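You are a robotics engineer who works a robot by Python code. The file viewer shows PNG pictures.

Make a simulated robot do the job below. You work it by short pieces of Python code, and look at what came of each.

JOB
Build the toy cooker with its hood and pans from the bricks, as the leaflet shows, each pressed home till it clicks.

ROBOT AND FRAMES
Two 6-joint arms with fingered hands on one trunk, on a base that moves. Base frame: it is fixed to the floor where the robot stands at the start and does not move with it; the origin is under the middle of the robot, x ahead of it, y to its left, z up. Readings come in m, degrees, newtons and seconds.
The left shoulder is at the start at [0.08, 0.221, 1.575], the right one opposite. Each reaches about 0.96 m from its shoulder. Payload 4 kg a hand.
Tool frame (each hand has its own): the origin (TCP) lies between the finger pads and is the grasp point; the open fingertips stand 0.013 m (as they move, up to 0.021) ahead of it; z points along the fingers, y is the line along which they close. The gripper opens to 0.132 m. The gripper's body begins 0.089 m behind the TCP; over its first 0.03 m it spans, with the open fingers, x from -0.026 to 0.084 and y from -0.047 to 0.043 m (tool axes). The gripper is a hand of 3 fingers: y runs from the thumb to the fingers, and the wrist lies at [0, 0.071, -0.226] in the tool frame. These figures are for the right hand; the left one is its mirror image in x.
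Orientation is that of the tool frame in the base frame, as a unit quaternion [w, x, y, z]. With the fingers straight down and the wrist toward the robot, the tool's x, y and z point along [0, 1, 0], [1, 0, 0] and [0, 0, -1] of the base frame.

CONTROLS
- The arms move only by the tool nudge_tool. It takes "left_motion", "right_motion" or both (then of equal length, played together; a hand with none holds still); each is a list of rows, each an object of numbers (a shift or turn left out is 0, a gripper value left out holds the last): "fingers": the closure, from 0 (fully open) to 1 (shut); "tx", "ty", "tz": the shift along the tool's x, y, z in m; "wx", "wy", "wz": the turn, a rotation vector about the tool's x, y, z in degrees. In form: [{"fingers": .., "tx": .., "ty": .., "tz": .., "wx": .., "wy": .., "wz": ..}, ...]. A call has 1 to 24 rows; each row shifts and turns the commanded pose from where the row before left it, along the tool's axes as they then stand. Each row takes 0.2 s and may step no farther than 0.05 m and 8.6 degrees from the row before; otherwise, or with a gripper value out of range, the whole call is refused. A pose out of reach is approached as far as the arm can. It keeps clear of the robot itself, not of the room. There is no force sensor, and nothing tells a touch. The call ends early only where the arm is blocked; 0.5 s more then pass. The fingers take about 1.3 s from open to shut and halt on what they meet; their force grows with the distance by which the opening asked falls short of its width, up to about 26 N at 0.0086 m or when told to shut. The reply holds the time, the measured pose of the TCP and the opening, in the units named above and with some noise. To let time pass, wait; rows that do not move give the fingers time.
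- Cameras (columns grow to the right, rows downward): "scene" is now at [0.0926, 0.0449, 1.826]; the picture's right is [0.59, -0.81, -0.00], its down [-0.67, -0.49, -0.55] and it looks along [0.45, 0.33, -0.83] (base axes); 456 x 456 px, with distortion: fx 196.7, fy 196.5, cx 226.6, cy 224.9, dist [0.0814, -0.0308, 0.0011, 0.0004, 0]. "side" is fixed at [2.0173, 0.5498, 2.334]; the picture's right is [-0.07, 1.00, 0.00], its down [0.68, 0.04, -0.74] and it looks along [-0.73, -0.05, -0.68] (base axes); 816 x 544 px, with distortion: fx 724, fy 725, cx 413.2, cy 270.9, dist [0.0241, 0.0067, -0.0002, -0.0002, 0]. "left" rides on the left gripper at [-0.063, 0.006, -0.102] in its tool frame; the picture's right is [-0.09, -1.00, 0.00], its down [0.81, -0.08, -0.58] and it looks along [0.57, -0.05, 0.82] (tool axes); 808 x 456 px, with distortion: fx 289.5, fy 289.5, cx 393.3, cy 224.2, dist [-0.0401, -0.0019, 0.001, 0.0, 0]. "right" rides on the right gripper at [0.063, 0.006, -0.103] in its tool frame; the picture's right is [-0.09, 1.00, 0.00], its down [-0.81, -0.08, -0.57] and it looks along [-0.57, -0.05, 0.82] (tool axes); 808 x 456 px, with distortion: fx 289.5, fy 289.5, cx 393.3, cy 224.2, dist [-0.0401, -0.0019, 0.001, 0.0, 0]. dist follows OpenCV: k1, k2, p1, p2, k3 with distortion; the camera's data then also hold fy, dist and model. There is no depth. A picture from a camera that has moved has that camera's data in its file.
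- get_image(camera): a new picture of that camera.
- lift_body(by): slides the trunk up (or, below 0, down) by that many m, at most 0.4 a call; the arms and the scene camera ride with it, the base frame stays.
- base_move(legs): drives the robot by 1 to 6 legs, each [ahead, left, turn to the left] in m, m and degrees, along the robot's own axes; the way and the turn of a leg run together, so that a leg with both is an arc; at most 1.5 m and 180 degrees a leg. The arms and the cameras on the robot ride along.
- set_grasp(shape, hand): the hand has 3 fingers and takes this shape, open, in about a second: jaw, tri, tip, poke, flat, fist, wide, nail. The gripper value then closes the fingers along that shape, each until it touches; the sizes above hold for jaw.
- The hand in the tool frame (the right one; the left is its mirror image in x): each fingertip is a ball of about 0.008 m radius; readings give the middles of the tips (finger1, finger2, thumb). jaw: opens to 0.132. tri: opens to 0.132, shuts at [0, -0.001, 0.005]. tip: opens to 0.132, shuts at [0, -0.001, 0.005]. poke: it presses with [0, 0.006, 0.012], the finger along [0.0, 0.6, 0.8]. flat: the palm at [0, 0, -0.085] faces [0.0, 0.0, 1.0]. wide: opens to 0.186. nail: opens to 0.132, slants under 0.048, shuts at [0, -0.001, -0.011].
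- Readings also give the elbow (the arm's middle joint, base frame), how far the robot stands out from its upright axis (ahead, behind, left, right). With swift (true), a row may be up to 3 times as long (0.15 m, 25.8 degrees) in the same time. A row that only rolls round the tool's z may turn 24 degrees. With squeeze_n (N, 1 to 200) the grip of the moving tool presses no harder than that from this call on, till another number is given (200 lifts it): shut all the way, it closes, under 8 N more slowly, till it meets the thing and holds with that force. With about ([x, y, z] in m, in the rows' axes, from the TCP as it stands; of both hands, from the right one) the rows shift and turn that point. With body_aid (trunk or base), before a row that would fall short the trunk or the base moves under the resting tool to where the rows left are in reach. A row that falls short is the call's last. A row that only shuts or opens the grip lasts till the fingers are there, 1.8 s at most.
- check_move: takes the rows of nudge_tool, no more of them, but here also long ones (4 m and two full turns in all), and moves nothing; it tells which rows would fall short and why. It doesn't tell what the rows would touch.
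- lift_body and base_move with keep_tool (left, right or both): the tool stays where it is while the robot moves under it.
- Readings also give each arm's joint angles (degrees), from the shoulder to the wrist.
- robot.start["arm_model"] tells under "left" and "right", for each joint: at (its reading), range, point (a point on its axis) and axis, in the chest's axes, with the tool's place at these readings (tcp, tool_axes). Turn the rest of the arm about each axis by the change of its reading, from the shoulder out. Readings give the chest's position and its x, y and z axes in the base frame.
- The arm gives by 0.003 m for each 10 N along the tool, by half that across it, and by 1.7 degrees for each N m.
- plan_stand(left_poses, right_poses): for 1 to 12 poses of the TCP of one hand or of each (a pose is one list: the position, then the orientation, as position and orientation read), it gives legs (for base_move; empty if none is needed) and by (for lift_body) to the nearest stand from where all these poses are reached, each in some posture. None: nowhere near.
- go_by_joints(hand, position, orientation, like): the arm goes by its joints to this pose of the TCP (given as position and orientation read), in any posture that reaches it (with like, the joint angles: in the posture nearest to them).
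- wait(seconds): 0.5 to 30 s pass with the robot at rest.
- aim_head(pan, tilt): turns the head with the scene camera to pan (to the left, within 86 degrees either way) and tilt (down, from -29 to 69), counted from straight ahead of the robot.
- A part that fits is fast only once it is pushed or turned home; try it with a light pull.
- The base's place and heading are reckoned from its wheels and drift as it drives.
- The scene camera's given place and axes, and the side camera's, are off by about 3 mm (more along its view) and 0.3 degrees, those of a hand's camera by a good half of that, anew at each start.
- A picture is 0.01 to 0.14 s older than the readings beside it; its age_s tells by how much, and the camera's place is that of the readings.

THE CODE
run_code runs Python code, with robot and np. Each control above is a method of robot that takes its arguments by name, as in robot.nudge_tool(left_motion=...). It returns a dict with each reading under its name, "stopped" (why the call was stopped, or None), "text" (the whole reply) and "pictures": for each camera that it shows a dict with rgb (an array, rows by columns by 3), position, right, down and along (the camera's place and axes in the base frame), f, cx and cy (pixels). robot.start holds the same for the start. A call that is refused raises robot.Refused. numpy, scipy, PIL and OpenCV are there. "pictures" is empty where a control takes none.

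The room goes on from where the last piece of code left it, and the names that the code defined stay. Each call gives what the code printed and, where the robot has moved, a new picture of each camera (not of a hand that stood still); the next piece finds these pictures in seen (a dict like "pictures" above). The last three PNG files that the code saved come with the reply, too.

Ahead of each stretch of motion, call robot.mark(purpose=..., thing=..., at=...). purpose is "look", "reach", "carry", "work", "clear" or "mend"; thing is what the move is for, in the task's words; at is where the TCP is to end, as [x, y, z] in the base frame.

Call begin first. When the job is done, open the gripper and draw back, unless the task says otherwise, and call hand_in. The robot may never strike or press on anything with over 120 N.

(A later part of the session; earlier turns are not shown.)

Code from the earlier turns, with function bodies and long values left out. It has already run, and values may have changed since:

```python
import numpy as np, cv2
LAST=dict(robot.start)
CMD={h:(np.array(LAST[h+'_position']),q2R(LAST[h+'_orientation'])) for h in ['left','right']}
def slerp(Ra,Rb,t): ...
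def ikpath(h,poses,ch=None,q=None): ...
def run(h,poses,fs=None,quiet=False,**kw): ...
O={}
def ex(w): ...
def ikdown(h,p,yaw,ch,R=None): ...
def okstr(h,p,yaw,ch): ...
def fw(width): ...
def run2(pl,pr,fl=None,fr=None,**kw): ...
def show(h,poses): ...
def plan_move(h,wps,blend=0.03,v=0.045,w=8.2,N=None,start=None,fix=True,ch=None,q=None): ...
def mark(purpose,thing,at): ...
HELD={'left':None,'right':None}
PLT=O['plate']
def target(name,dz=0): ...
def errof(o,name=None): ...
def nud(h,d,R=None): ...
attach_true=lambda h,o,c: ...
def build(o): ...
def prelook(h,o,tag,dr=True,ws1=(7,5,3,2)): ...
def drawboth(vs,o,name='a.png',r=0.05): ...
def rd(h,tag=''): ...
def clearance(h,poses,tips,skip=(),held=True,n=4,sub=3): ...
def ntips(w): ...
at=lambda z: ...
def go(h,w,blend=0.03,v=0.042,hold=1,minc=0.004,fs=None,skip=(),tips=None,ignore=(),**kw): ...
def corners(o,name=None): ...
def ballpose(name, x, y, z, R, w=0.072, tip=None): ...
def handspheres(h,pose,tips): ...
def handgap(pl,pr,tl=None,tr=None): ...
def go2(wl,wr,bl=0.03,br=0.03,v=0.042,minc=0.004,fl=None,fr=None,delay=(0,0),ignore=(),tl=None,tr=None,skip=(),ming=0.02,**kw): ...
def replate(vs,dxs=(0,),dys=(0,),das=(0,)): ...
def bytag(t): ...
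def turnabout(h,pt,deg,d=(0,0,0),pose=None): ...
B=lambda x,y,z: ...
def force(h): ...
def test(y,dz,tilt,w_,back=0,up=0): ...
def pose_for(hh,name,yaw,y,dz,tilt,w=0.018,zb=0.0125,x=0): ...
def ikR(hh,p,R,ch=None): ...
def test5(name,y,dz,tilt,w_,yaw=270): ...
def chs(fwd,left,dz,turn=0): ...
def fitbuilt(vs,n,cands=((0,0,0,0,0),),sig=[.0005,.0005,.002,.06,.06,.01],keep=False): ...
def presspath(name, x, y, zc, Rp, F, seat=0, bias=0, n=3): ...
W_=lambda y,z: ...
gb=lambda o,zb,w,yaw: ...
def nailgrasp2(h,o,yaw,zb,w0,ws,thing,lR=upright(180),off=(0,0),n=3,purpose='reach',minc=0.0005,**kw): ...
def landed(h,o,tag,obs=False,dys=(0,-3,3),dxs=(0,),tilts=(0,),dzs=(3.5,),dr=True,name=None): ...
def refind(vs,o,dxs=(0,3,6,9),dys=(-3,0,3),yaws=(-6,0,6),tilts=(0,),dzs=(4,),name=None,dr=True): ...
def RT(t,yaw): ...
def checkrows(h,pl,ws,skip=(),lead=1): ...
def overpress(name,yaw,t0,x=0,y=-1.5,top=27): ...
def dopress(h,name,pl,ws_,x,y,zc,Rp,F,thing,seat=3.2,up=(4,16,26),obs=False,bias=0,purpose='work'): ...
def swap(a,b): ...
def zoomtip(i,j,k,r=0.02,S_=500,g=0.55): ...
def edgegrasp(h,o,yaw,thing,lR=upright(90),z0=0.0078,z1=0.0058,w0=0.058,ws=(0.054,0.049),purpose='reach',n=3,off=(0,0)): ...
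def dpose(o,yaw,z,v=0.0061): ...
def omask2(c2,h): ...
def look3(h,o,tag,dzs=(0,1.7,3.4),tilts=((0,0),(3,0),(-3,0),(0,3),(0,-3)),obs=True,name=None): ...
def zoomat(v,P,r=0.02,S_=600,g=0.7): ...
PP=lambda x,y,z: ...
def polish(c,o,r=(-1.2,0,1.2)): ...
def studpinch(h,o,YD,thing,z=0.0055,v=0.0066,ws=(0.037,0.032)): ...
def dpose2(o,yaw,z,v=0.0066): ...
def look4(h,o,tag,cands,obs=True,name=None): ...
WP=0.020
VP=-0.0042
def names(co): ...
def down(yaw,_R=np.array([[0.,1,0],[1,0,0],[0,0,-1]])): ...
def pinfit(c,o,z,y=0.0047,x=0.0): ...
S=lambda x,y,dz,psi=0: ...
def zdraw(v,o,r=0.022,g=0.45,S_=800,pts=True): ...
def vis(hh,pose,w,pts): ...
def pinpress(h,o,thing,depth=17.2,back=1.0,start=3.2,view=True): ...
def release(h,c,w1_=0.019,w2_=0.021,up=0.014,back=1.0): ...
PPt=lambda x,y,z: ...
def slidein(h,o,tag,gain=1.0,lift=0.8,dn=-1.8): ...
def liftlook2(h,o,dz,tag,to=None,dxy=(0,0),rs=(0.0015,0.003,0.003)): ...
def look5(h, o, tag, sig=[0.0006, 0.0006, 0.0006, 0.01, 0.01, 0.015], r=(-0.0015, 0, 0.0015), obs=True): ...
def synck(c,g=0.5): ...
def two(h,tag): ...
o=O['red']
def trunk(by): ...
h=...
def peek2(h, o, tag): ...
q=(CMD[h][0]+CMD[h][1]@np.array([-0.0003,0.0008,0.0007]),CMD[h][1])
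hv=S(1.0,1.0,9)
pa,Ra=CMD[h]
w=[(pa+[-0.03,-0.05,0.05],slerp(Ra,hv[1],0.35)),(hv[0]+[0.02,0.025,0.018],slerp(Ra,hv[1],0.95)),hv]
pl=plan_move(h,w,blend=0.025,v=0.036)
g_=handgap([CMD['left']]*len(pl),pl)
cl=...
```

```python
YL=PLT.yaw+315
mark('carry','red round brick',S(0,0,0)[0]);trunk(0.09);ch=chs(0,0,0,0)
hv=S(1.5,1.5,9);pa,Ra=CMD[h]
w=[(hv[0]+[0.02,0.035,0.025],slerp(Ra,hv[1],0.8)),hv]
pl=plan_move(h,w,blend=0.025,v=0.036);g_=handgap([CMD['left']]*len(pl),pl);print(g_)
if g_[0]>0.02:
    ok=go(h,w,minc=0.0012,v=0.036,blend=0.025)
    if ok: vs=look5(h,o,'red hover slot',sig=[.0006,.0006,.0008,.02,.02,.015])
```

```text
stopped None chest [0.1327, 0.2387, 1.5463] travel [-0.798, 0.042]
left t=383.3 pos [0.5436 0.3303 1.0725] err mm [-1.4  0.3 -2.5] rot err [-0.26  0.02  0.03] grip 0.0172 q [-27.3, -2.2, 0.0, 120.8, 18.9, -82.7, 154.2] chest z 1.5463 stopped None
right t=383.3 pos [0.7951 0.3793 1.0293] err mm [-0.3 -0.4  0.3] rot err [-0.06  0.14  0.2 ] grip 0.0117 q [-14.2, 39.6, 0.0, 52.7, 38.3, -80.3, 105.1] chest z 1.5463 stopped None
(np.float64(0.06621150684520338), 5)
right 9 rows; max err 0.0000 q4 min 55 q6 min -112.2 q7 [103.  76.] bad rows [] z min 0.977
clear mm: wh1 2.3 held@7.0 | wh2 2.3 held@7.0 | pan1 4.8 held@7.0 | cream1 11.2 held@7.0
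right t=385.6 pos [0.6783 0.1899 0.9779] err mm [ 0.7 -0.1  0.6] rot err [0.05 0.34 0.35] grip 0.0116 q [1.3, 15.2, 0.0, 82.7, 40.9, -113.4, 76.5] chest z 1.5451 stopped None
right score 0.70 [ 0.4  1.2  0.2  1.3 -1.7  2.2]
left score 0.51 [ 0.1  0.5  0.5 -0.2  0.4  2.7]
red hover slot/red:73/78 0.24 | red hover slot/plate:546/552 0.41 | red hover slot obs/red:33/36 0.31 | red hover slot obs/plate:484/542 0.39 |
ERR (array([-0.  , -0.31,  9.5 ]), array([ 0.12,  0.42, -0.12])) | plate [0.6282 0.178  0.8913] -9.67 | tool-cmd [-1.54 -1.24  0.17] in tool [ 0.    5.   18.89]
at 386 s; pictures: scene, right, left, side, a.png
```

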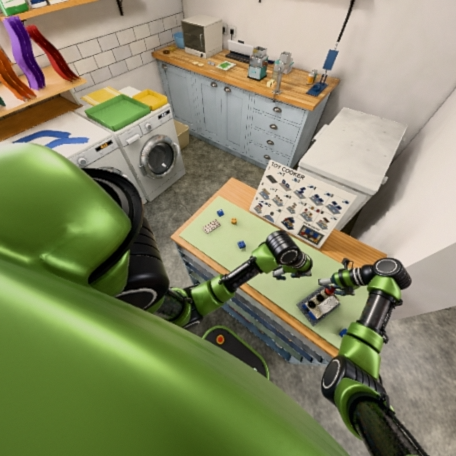

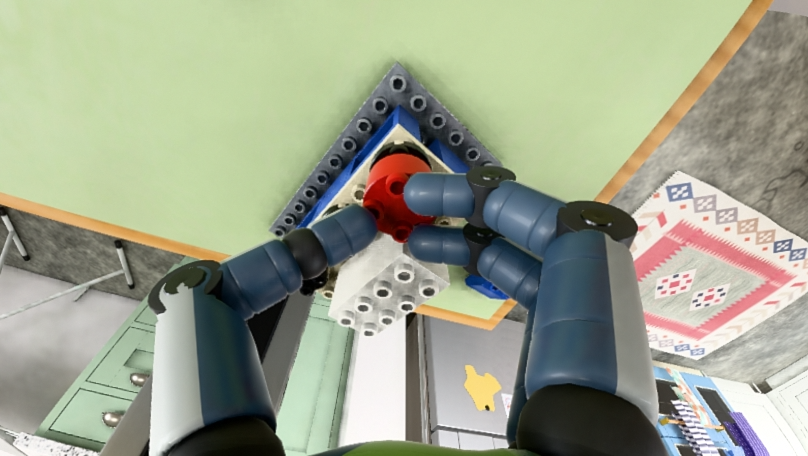

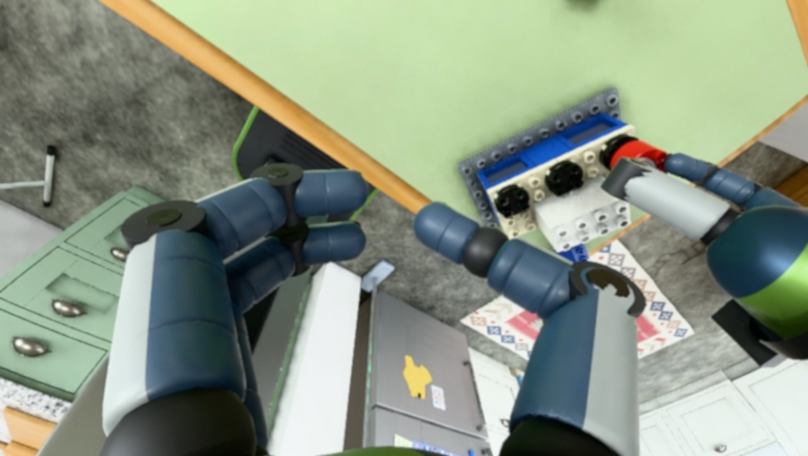

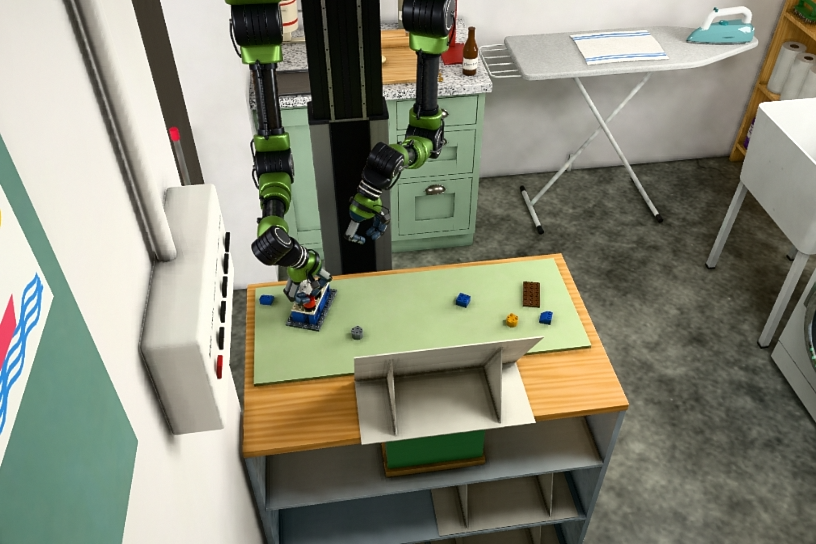

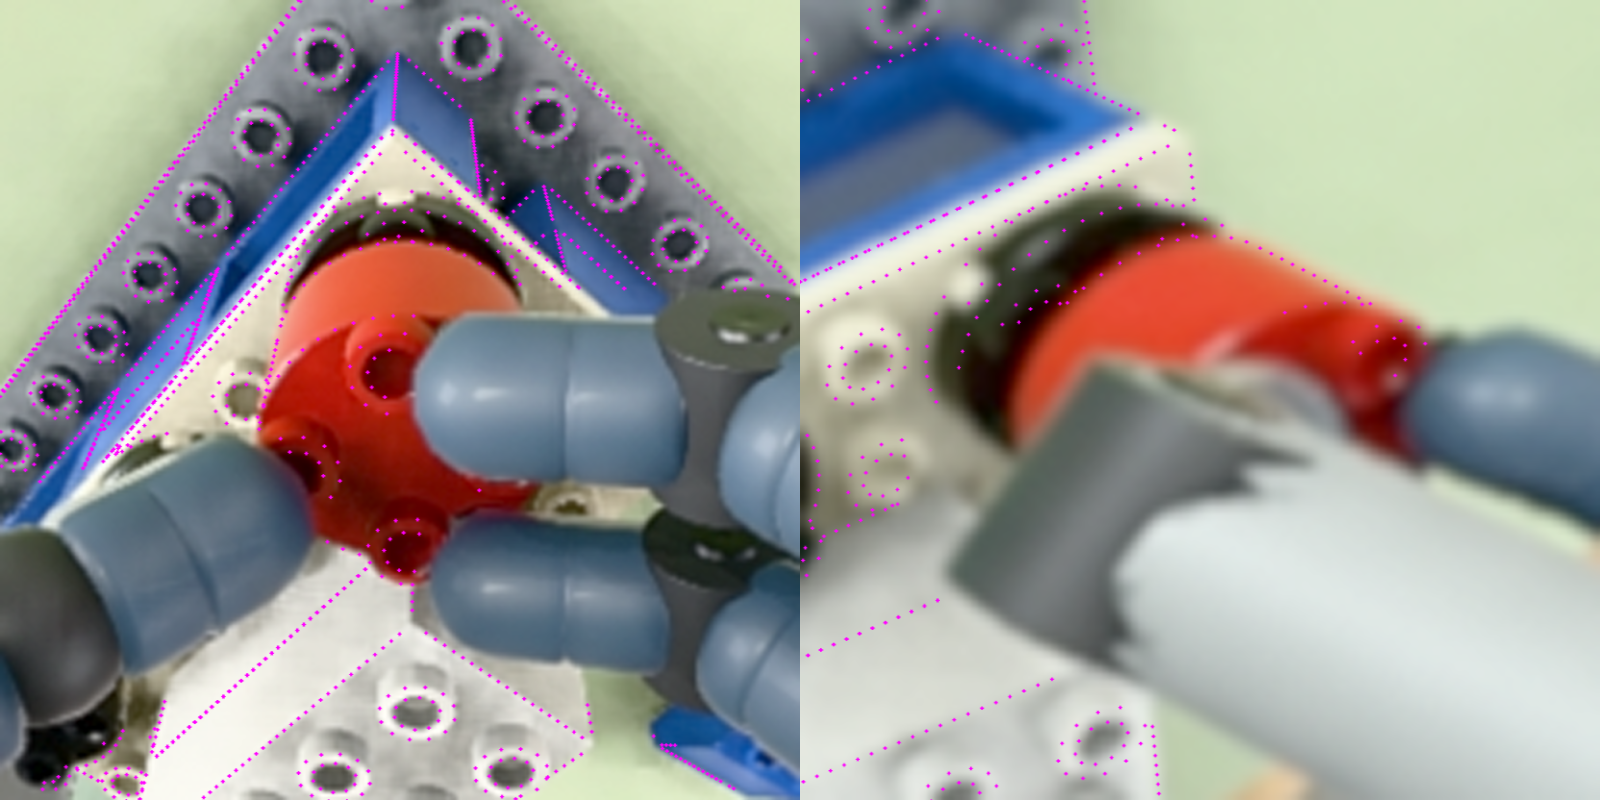

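```python
attach_true(h,o,vs[0]);synck(vs[0],0.7)
pl=[S(0,0,7),S(0,0,5.3),S(0,0,4.4),S(0,0,3.3)];run(h,pl,quiet=True);rd(h)
vs=look5(h,o,'red set',sig=[.0006,.0006,.0008,.02,.02,.015])
```

```text
t 386.60 w 11.6 err(tool) [ 0.7  1.9 -2.3] z above mat 82.1 [[12.7, 12.6, -11.2], [-11.8, 13.1, -10.9], [-0.2, -14.2, -12.1]]
right score 0.70 [-1.9  1.1  0.1 -0.5 -1.1 -1.1]
left score 0.55 [-0.   0.3  0.1  0.   0.6  1.5]
red set/red:64/72 0.39 | red set/plate:527/538 0.39 | red set obs/red:31/35 0.49 | red set obs/plate:487/542 0.42 |
ERR (array([ 0.63, -1.89,  3.9 ]), array([-0.69,  0.33, -0.17])) | plate [0.629  0.1777 0.8913] -9.71 | tool-cmd [ 1.75 -2.01  0.43] in tool [-0.14  4.77 18.73]
at 387 s; pictures: scene, right, side, a.png
```

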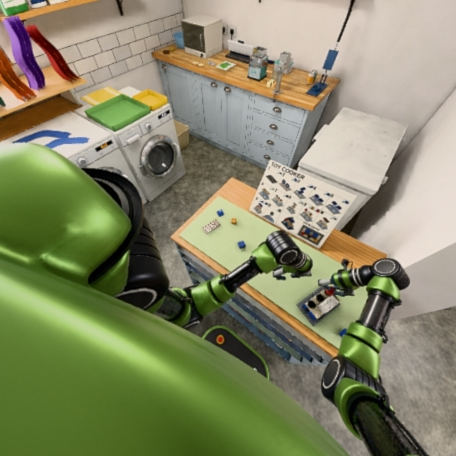

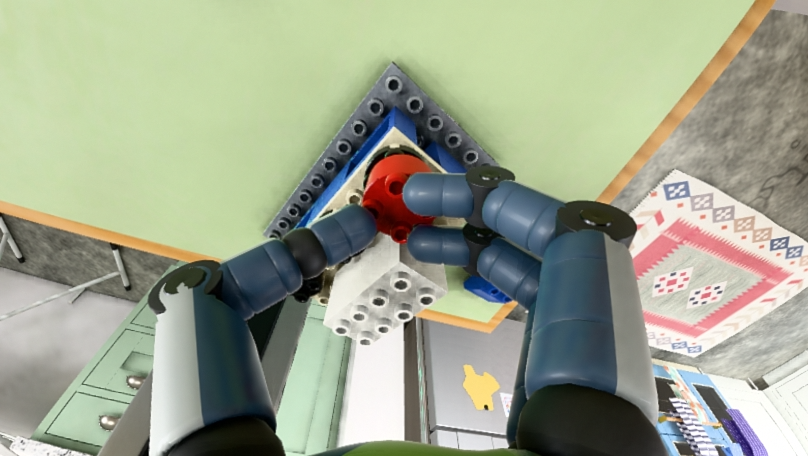

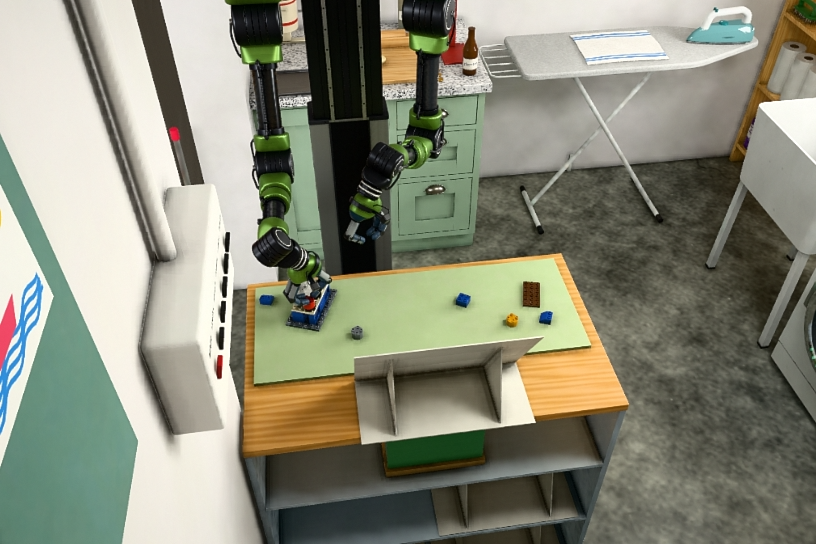

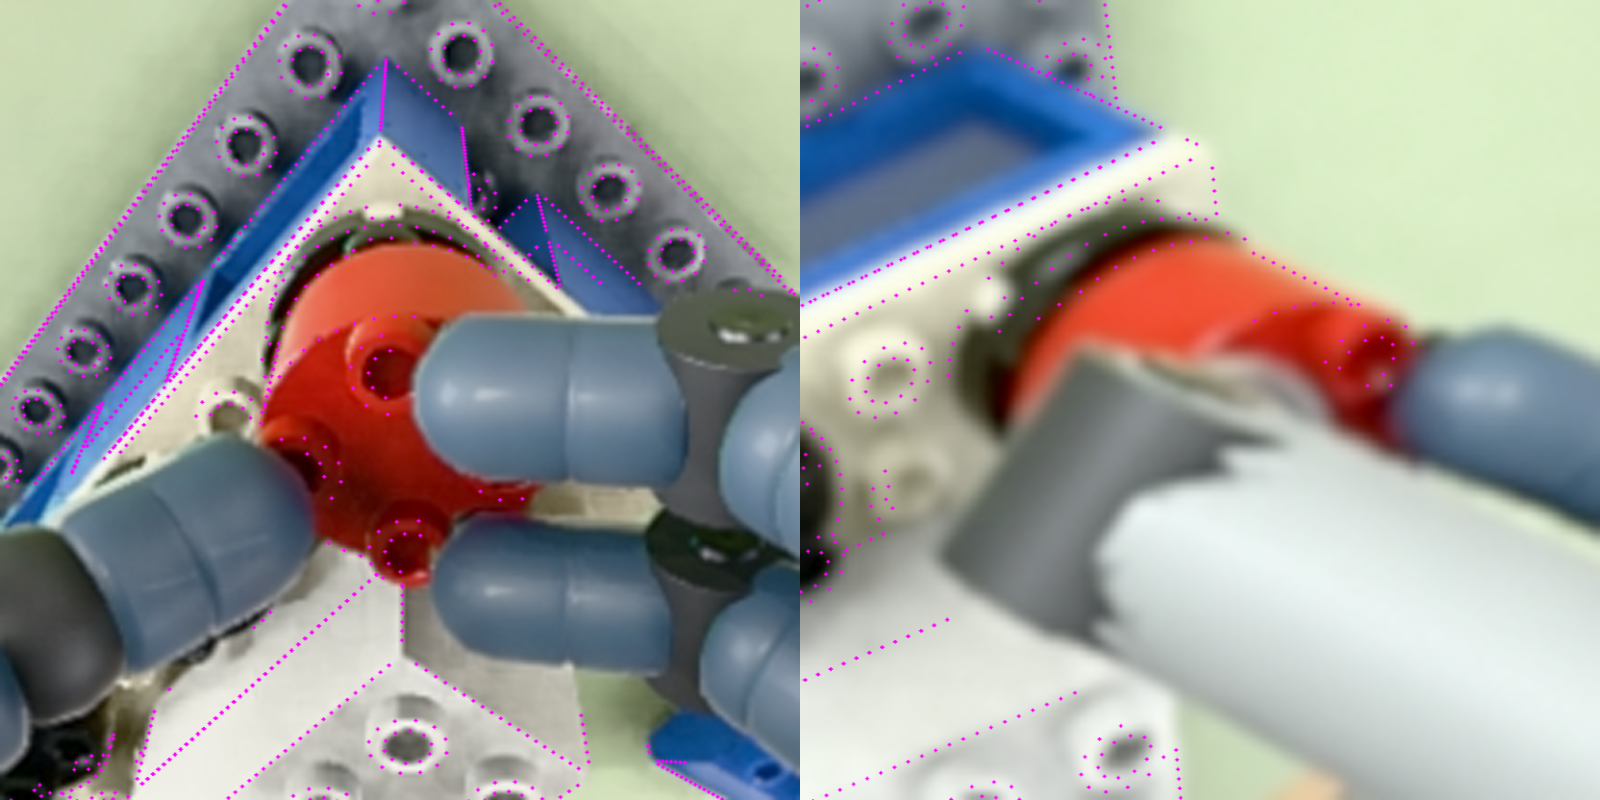

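```python
print(LAST['right_joint angles'])
e=errof(o)[0];pl=[nud(h,[-e[0]*0.3,-e[1]*0.3,1.5]),nud(h,[-e[0]*0.85,-e[1]*0.85,1.4]),nud(h,[-e[0]*0.85,-e[1]*0.85,0.3])];run(h,pl,quiet=True);rd(h)
vs=look5(h,o,'red set2',sig=[.0006,.0006,.0008,.02,.02,.015])
```

```text
[1.3, 15.2, 0.0, 81.9, 40.1, -112.7, 75.9]
 t 387.60 w 11.6 err(tool) [-0.   1.8 -2.2] z above mat 82.3 [[12.7, 12.6, -11.2], [-11.8, 13.1, -10.9], [-0.2, -14.2, -12.1]]
right score 0.68 [-0.6 -0.6  1.   0.5 -0.9 -1.6]
left score 0.53 [0.5 0.2 0.1 0.1 1.2 1.5]
red set2/red:62/71 0.29 | red set2/plate:529/535 0.44 | red set2 obs/red:34/38 0.23 | red set2 obs/plate:486/542 0.43 |
ERR (array([ 0.13, -0.96,  4.76]), array([-1.24,  0.12, -0.18])) | plate [0.6291 0.1779 0.8913] -9.73 | tool-cmd [ 1.57 -2.24  0.82] in tool [-0.17  5.16 18.55]
at 388 s; pictures: scene, side, a.png
```

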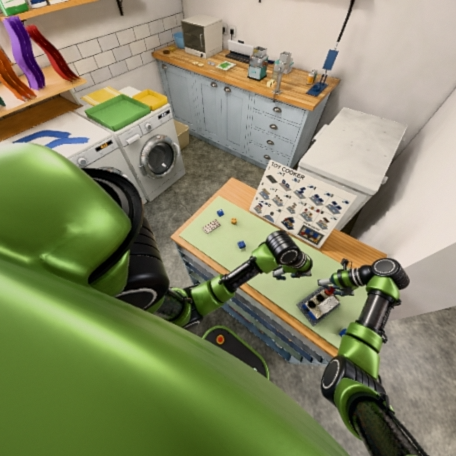

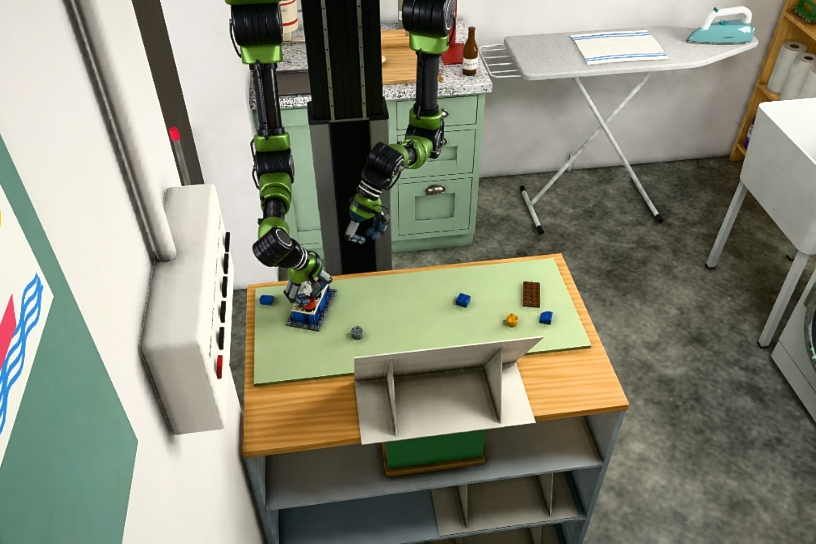

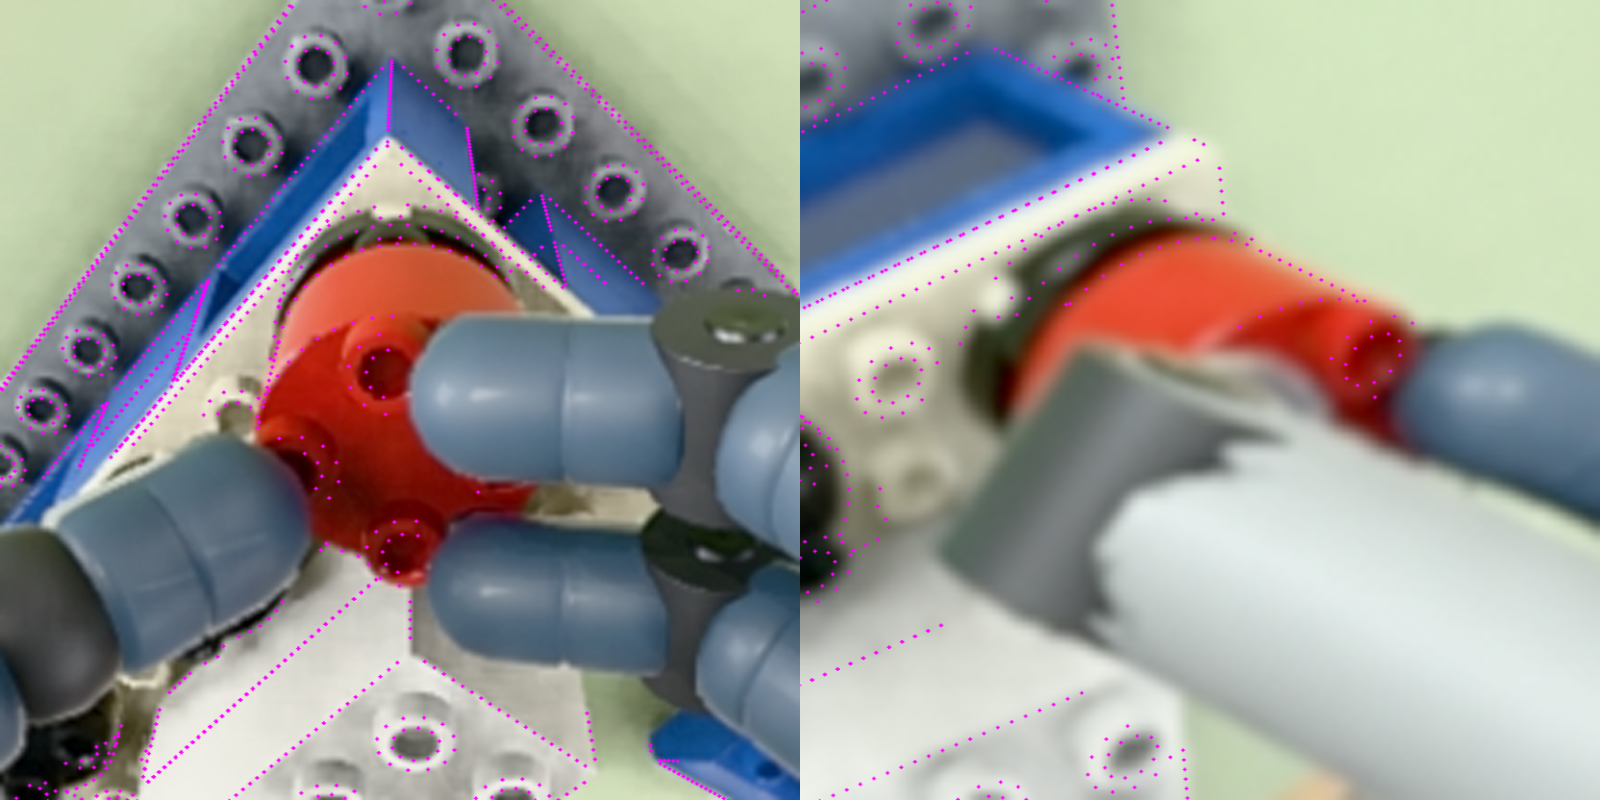

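```python
def fixpose(h,o,d,rot=(0,0,0)):
    # the commanded pose, shifted by d (mm, plate axes) and turned by rot (deg, plate axes) about the part's base
    Q=ex(np.radians(PLT.R@np.array(rot,float))+1e-12);pc,Rq=CMD[h];a=pc+Rq@HELD[h][1];return (a+Q@(pc-a)+PLT.R@np.array(d)/1000,Q@Rq)
attach_true(h,o,vs[0])
pl=[fixpose(h,o,[-0.05,0.7,0.7],(0.6,0,0)),fixpose(h,o,[-0.05,1.05,0.5],(0.8,0,0)),fixpose(h,o,[-0.05,1.05,-2.0],(0.8,0,0))];run(h,pl,quiet=True);rd(h)
vs=look5(h,o,'red set3',sig=[.0006,.0006,.0008,.02,.02,.015])
```

```text
t 388.50 w 11.7 err(tool) [-0.3  2.  -2.3] z above mat 80.5 [[12.7, 12.6, -11.2], [-11.8, 13.1, -10.9], [1.1, -14.9, -11.5]]
right score 0.68 [-0.2  1.4  0.3 -0.5 -1.4  0.6]
left score 0.51 [ 0.5  0.3  0.2 -0.2  1.2  2.1]
red set3/red:66/71 0.36 | red set3/plate:490/499 0.44 | red set3 obs/red:34/40 0.29 | red set3 obs/plate:483/544 0.42 |
ERR (array([-0.31,  0.01,  3.17]), array([-1.15,  0.22, -0.47])) | plate [0.6295 0.1783 0.8913] -9.57 | tool-cmd [ 1.73 -1.52  0.95] in tool [-0.48  5.23 18.25]
at 389 s; pictures: scene, side, a.png
```

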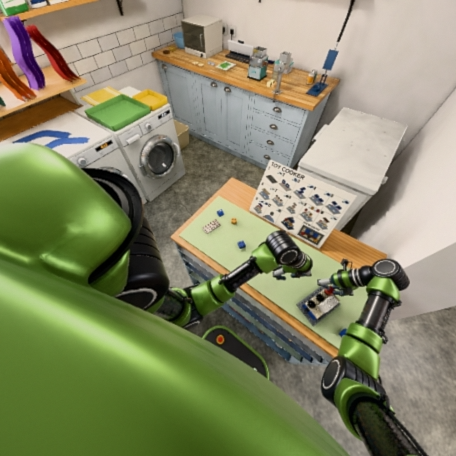

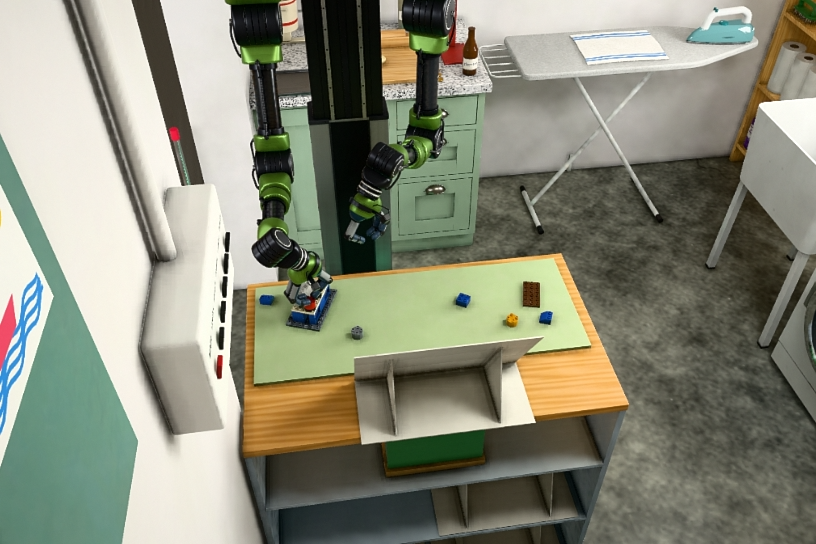

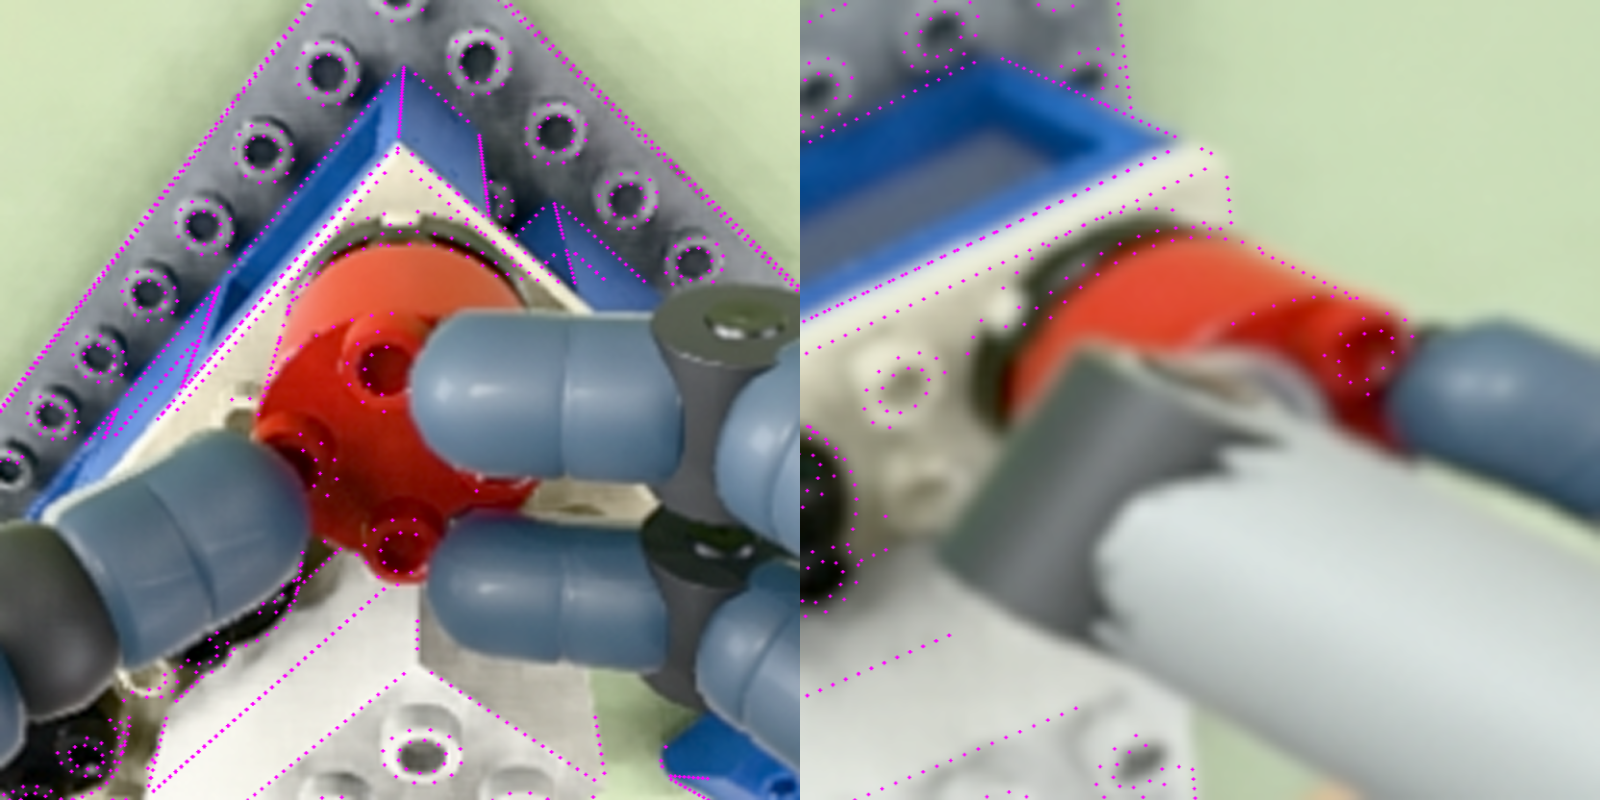

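```python
vs=pinpress(h,o,'red round brick',depth=17.0,start=1.8,view=False);drawboth(vs,o)
```

```text
t 389.90 w 16.3 err(tool) [  0.4   2.3 -14.7] z above mat 74.1 [[12.3, 14.2, -11.7], [-11.9, 14.4, -12.2], [0.1, -13.9, -15.2]]
F 49
search plate 0.62 [0.6297 0.1779 0.8913] -9.6
plate [0.6296 0.1783 0.8913] -9.62 score 0.65
tips rel slot [array([15.6,  1.8, 26.3]), array([ -1.2, -15.6,  26.8]), array([-12.9,  12.6,  31. ])]
true-cmd [ 2.1 -2.5 13.3]
  cand (0, 0, 0, 0, 0) (array([-0.01, -0.04, -0.14]), array([ 0.6 ,  0.06, -0.  ])) score 0.83
  cand (0, 1.6, 0, 0, 0) (array([-0.01, -0.03, -0.14]), array([ 0.59,  0.06, -0.  ])) score 0.86
  cand (0, 3.2, 0, 0, 0) (array([ 0.01, -0.04,  0.87]), array([ 0.32, -0.8 , -0.  ])) score 0.50
best red (array([-0.01, -0.03, -0.14]), array([ 0.59,  0.06, -0.  ]))
at 390 s; pictures: scene, right, side, a.png
```

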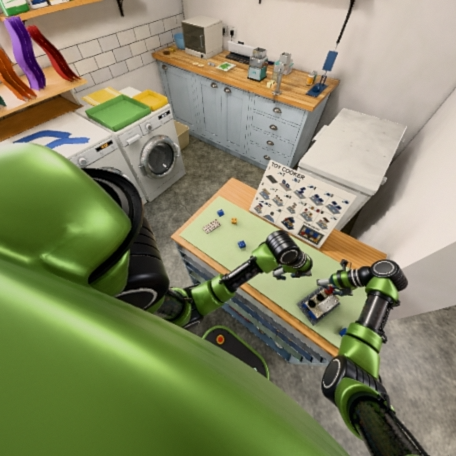

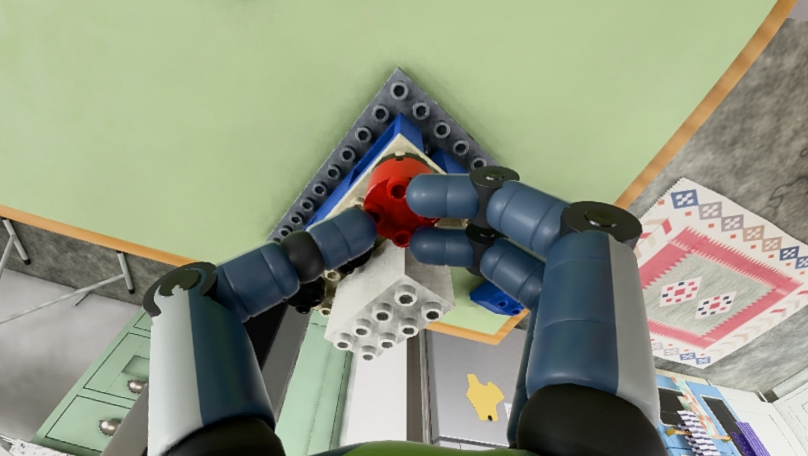

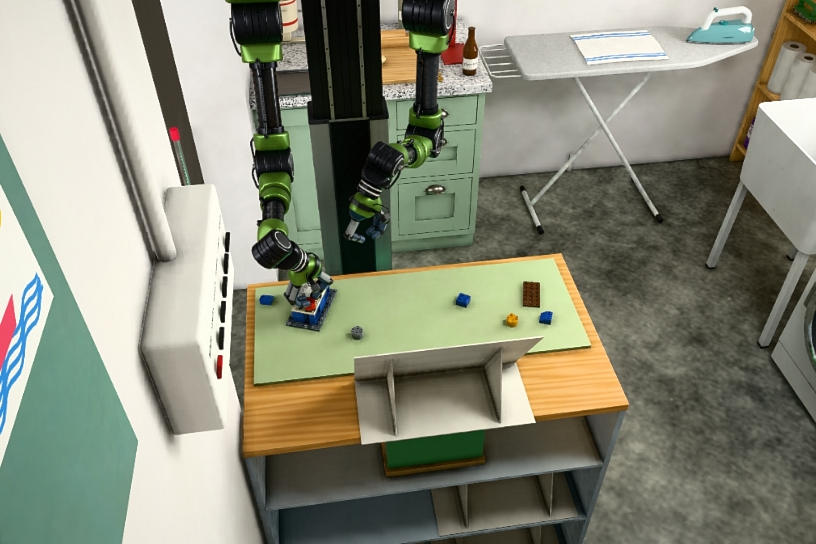

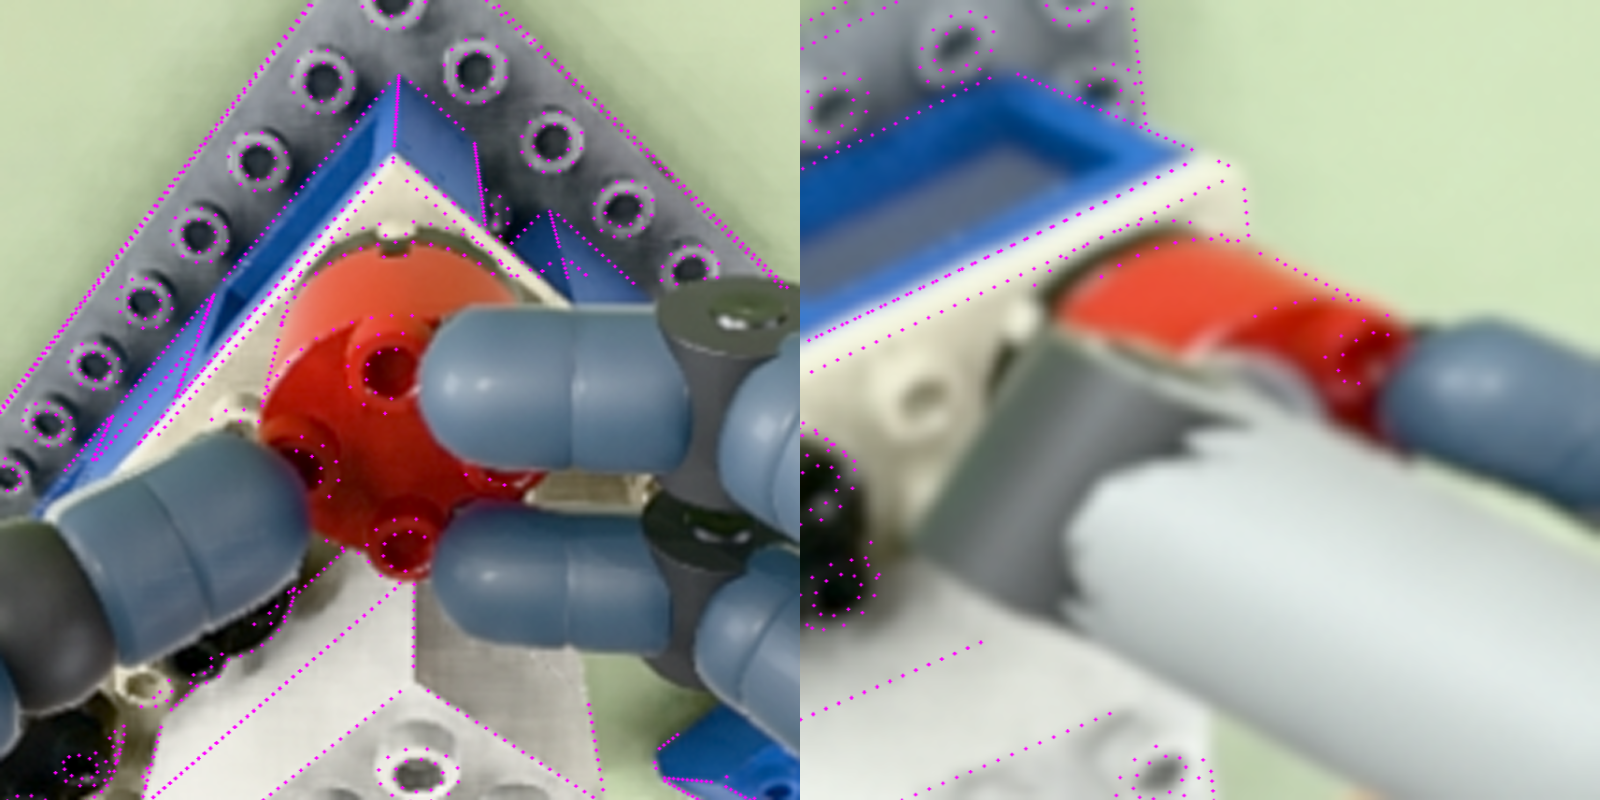

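```python
build(O['red']);Sa,Sb=O['slopeR'],O['slopeL']
for dz in(-0.03,-0.05,-0.07):
    c_=chs(0,0,dz);print(dz,'Sb',[okstr('left',Sb.p+[0,0,z],348.4,c_) for z in(0.001,0.03,0.05)],'far',[okstr('left',target('slopeR')[0]+[0,0,z],80,c_) for z in(0,0.03)],'R near',[okstr('right',target('slopeL')[0]+[0,0,z],260,c_) for z in(0,0.03)],'Sa',okstr('right',Sa.p+[0,0,0.03],265.6,c_),'grey',okstr('left',target('grey')[0]+[0,0,0.03],125,c_))
pts=[PPt(-48,16,64),PPt(-48,16,78),PPt(-48,-32,93),PPt(48,-32,93),PPt(0,-32,100),PPt(0,-32,115),PPt(32,-32,105)]
lps=[(target('yel')[0]+[0,0,0.025],down(35)),(target('brown')[0]+[0,0,0.01],down(125)),(target('b22')[0]+[0,0,0.025],down(125)),(target('slopeR')[0]+[0,0,0.005],down(80))]
res=[];c5=chs(0,0,-0.05)
for x in(0.48,0.53,0.58,0.63,0.68,0.73,0.78):
  for y in(-0.04,0.0,0.04,0.08):
   for z in(0.97,1.01,1.05):
    for yw in(195,210,225,240,255,270):
        ps=(np.array([x,y,z]),down(yw));d,u=vis('right',ps,0.044,pts)
        if d.min()>6 and ikdown('right',ps[0],yw,ch)[1]<5e-4:
            g=handgap(lps,[ps]*4,ntips(0.03),ntips(0.044))[0]
            if g>0.025: res.append((np.linalg.norm(ps[0]-Sa.p-[0,0,0.04])+abs(yw-265)*0.002,x,y,z,yw,d.round(),round(g,3)))
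for r_ in sorted(res,key=lambda a:a[0])[:12]: print(r_)
```

```text
-0.03 Sb [' 348[ 23,-100, -40]X', ' 348[ 29,-103, -43]X', ' 348[  8, -96, -39]X'] far ['  80[ 65, -85, 105] ', '  80[ 70, -88, 108] '] R near [' 260[113, -91, 117] ', ' 260[117, -95, 120] '] Sa  265[100, -98,  91]  grey  125[ 90, -74, 155] 
-0.05 Sb [' 348[ 27,-102, -42]X', ' 348[  8, -96, -39]X', ' 348[ 15,-100, -41]X'] far ['  80[ 68, -87, 107] ', '  80[ 72, -91, 110] '] R near [' 260[116, -94, 119] ', ' 260[119, -98, 122] '] Sa  265[103,-101,  93]  grey  125[ 93, -76, 156] 
-0.07 Sb [' 348[ 22,-102, -42]X', ' 348[ 15,-100, -41]X', ' 348[ 26,-107, -44] '] far ['  80[ 71, -90, 109] ', '  80[ 75, -93, 112] '] R near [' 260[118, -97, 121] ', ' 260[122,-101, 124] '] Sa  265[106,-103,  95]  grey  125[ 95, -79, 157] 
(np.float64(0.15138447356410603), 0.58, 0.0, 1.05, 255, array([ 45.,  40.,  21.,  90.,  94.,  90., 105.]), np.float64(0.041))
(np.float64(0.16210249403297383), 0.53, 0.04, 1.01, 240, array([38., 33., 29., 10., 88., 59., 15.]), np.float64(0.041))
(np.float64(0.17065927371397996), 0.58, -0.04, 1.05, 255, array([48., 43., 24., 59., 92., 84., 61.]), np.float64(0.074))
(np.float64(0.19305840559165527), 0.53, 0.04, 1.05, 240, array([ 51.,  47.,  45.,  49., 130., 126.,  81.]), np.float64(0.029))
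(np.float64(0.19424393107631666), 0.73, 0.04, 1.01, 240, array([74., 62., 57., 51., 75., 57., 77.], dtype=float32), np.float64(0.034))
(np.float64(0.19611551530123694), 0.68, 0.0, 1.01, 225, array([73., 60., 61., 27., 75., 57., 53.], dtype=float32), np.float64(0.06))
(np.float64(0.20067197573780338), 0.53, 0.0, 1.05, 240, array([ 40.,  36.,  33.,  55., 109.,  94.,  61.]), np.float64(0.06))
(np.float64(0.20179805174855125), 0.73, 0.0, 1.01, 240, array([63., 51., 46., 42., 61., 44., 51.], dtype=float32), np.float64(0.065))
(np.float64(0.2044615121236566), 0.63, 0.0, 1.01, 210, array([80., 67., 74., 13., 72., 61., 39.], dtype=float32), np.float64(0.045))
(np.float64(0.20805889309823467), 0.78, 0.04, 1.01, 255, array([60., 50., 38., 67., 54., 37., 68.], dtype=float32), np.float64(0.053))
(np.float64(0.21391359966655232), 0.78, 0.0, 1.01, 255, array([29., 19., 32., 38., 38., 26., 30.], dtype=float32), np.float64(0.077))
(np.float64(0.2175469002049063), 0.68, -0.04, 1.01, 225, array([58., 46., 45., 23., 47., 33., 22.], dtype=float32), np.float64(0.091))
at 390 s; pictures: none, as the robot has not moved
```

```python
rl,fr=release('right',vs[0],up=0.016)
OBSR=(np.array([0.585,0.0,1.05]),down(256))
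pr=rl+plan_move('right',[(rl[-1][0]+[0.004,-0.015,0.035],slerp(rl[-1][1],OBSR[1],0.3)),OBSR],start=rl[-1],v=0.028,w=6)
o=O['yel'];YD=o.yaw+135;hv=dpose(o,YD,0.0185+0.028,VP)
pl=plan_move('left',[(hv[0]+[-0.012,-0.04,0.03],hv[1]),hv],v=0.034)
n=max(len(pl),len(pr))+1;pl+=[pl[-1]]*(n-len(pl));pr+=[pr[-1]]*(n-len(pr));fr+=[None]*3+list(np.linspace(fw(0.026),fw(0.044),n-9))+[None];fl=[fw(WP+0.001)]+[None]*(n-1)
print(len(fr),n);show('left',pl);show('right',pr);c1=checkrows('left',pl,[0.021]*n);c2=checkrows('right',pr[4:],[0.021]*4+[0.044]*(n-8));print(handgap(pl,pr))
if c1>0.005 and c2>0.003 and max(ikpath('left',pl)[1].max(),ikpath('right',pr)[1].max())<5e-4:
    mark('reach','yellow round brick',hv[0]);run2(pl,pr,fl,fr);h='left';c=prelook(h,o,'yel hover')
```

```text
17 17
left 17 rows; max err 0.0000 q4 min 70 q6 min -82.0 q7 [153. 151.] bad rows [] z min 0.938
right 17 rows; max err 0.0000 q4 min 77 q6 min -112.3 q7 [ 73. 103.] bad rows [] z min 0.957
rows clear: yel 25.4 T0.0.00@13 w21 | mat 48.7 T0.0.00@13 w21 | brown 59.2 f0.0.75@13 w21 | slopeL 64.6 f0.0.00@13 w21 ik 1e-05
rows clear: wh2 9.1 f0.0.00@0 w21 | red 10.2 f0.0.00@0 w21 | wh1 21.6 f0.0.00@0 w21 | pan1 29.4 f0.0.00@0 w21 ik 0.0
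(np.float64(0.08835508256566667), 0)
left t=393.7 pos [0.6567 0.7313 0.9376] err mm [ 0.8  0.9 -0.2] rot err [-0.31 -0.18 -0.21] grip 0.0205 q [18.9, 17.3, 0.0, 73.3, 18.5, -54.4, 150.8] chest z 1.5456 stopped None
right t=393.7 pos [ 0.5865 -0.0016  1.0518] err mm [ 1.5 -1.6  1.8] rot err [-0.01 -0.11  0.22] grip 0.0434 q [31.4, -4.9, 0.0, 120.0, 43.8, -112.2, 102.6] chest z 1.5456 stopped None
yel hover/yel:123/134 0.23 |
yel [0.6517 0.73   0.8913] yaw 52.73 moved mm [-0.   0.2  0. ] deg -0.0 dl [ 1.  -0.3 -0.2  0.4  0.4  1.6]
true-cmd mm [ 0.34  0.89 -0.71] deg [-0.19 -0.08 -0.26] | true-meas [-0.48 -0.05 -0.55]
at 394 s; pictures: scene, right, left, side, a.png
```

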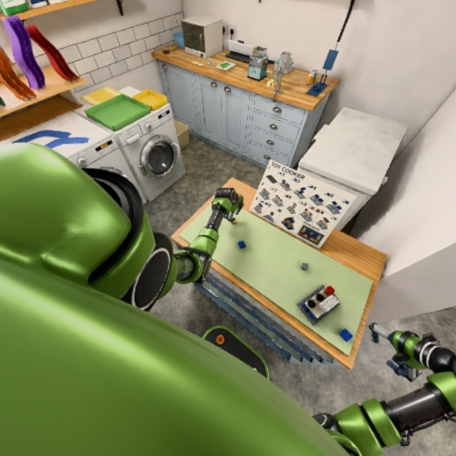

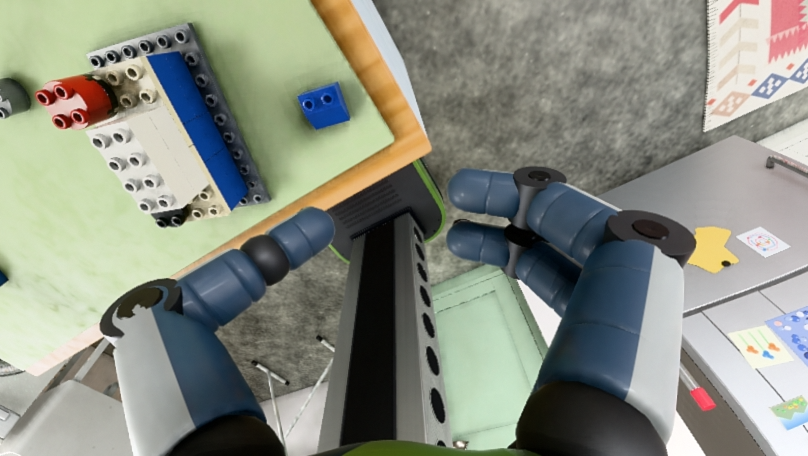

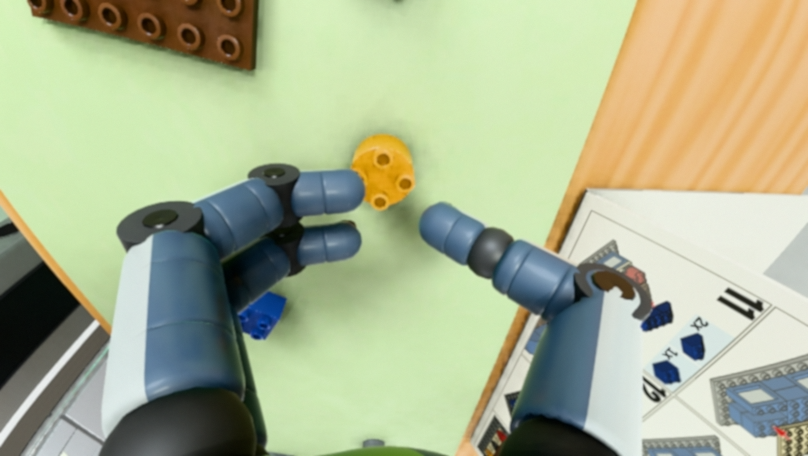

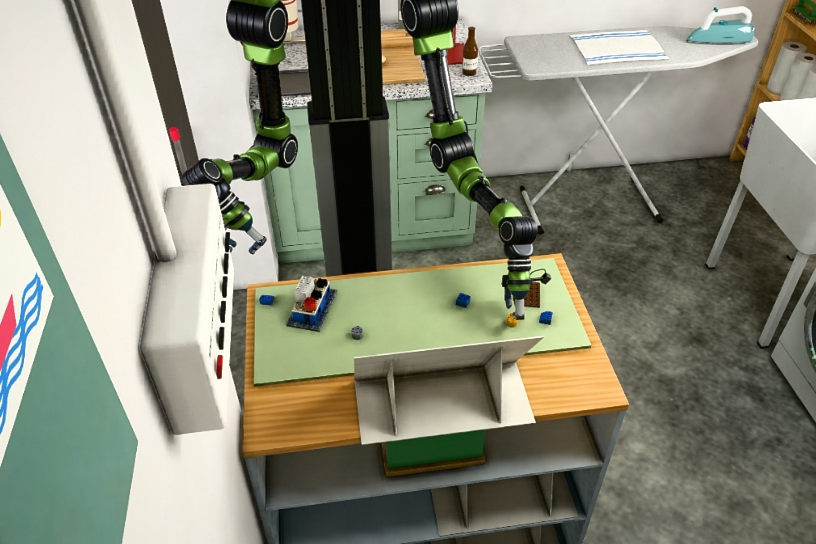

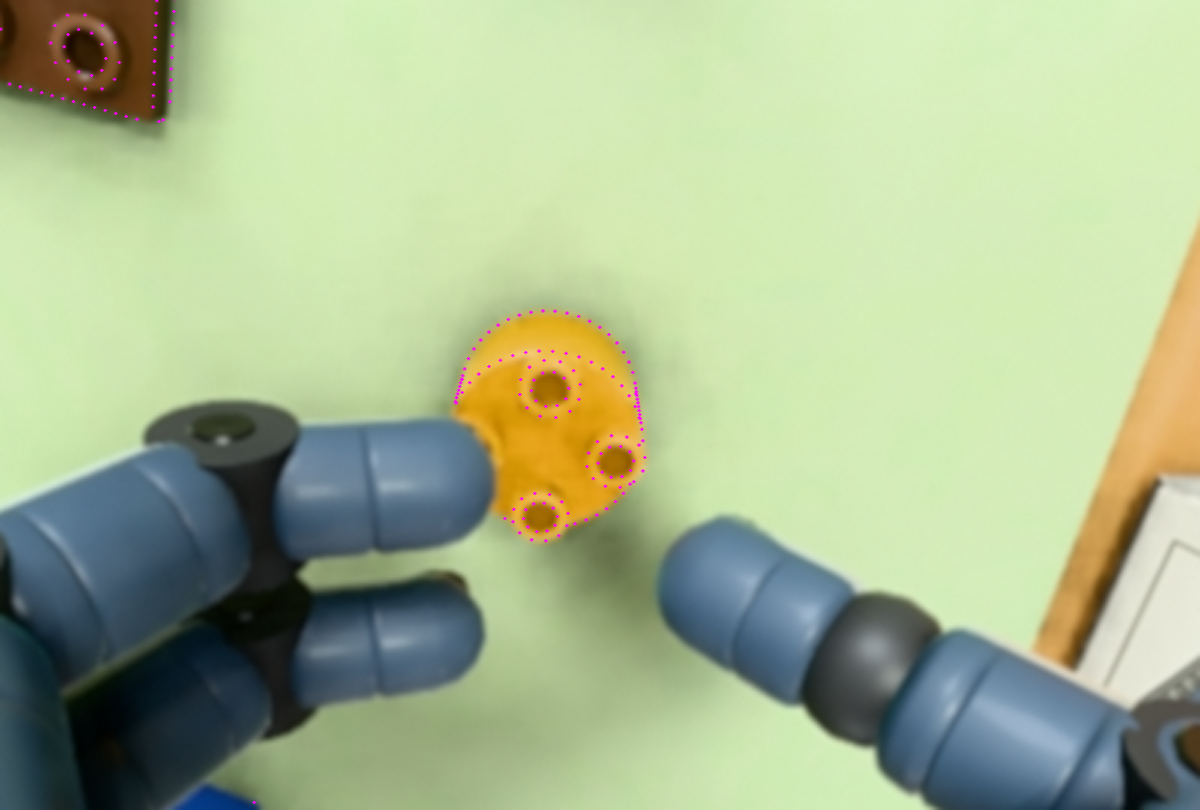

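```python
YD=o.yaw+135
studpinch(h,o,YD,'yellow round brick',z=0.0128+0.0060,v=-0.0046,ws=(0.014,0.0065))
if 0.0095<LAST[h+'_grip_width']<0.0162:
    c=liftlook2(h,o,0.03,'yel lifted',to=('yellow round brick',target('yel')[0]+[0,0,0.0186]),dxy=(-0.001,-0.005))
```

```text
closed t 396.00 w 13.8 err(tool) [ 0.7 -0.1 -0.2] z above mat 19.0 [[-11.5, 14.0, -11.3], [11.9, 14.5, -11.3], [-0.9, -14.0, -13.4]]
lifted t 397.70 w 13.9 err(tool) [ 1.7 -1.4  0.5] z above mat 48.3 [[-11.5, 14.0, -11.3], [11.9, 14.5, -11.3], [-0.8, -14.0, -13.7]]
yel lifted/yel:75/83 0.16 |
yel in tool mm [ 0.71  4.86 19.56] z-axis tilt [ 0.27 -0.86] yaw -135.48
score 0.57 above mat 28.8
tips in brick frame [array([ 2.1, 15.5, 30.7]), array([-15. ,  -0.5,  30.8]), array([ 14.1, -11.9,  33.5])] tool-cmd [0. 0. 0.]
at 398 s; pictures: scene, left, side, a.png
```

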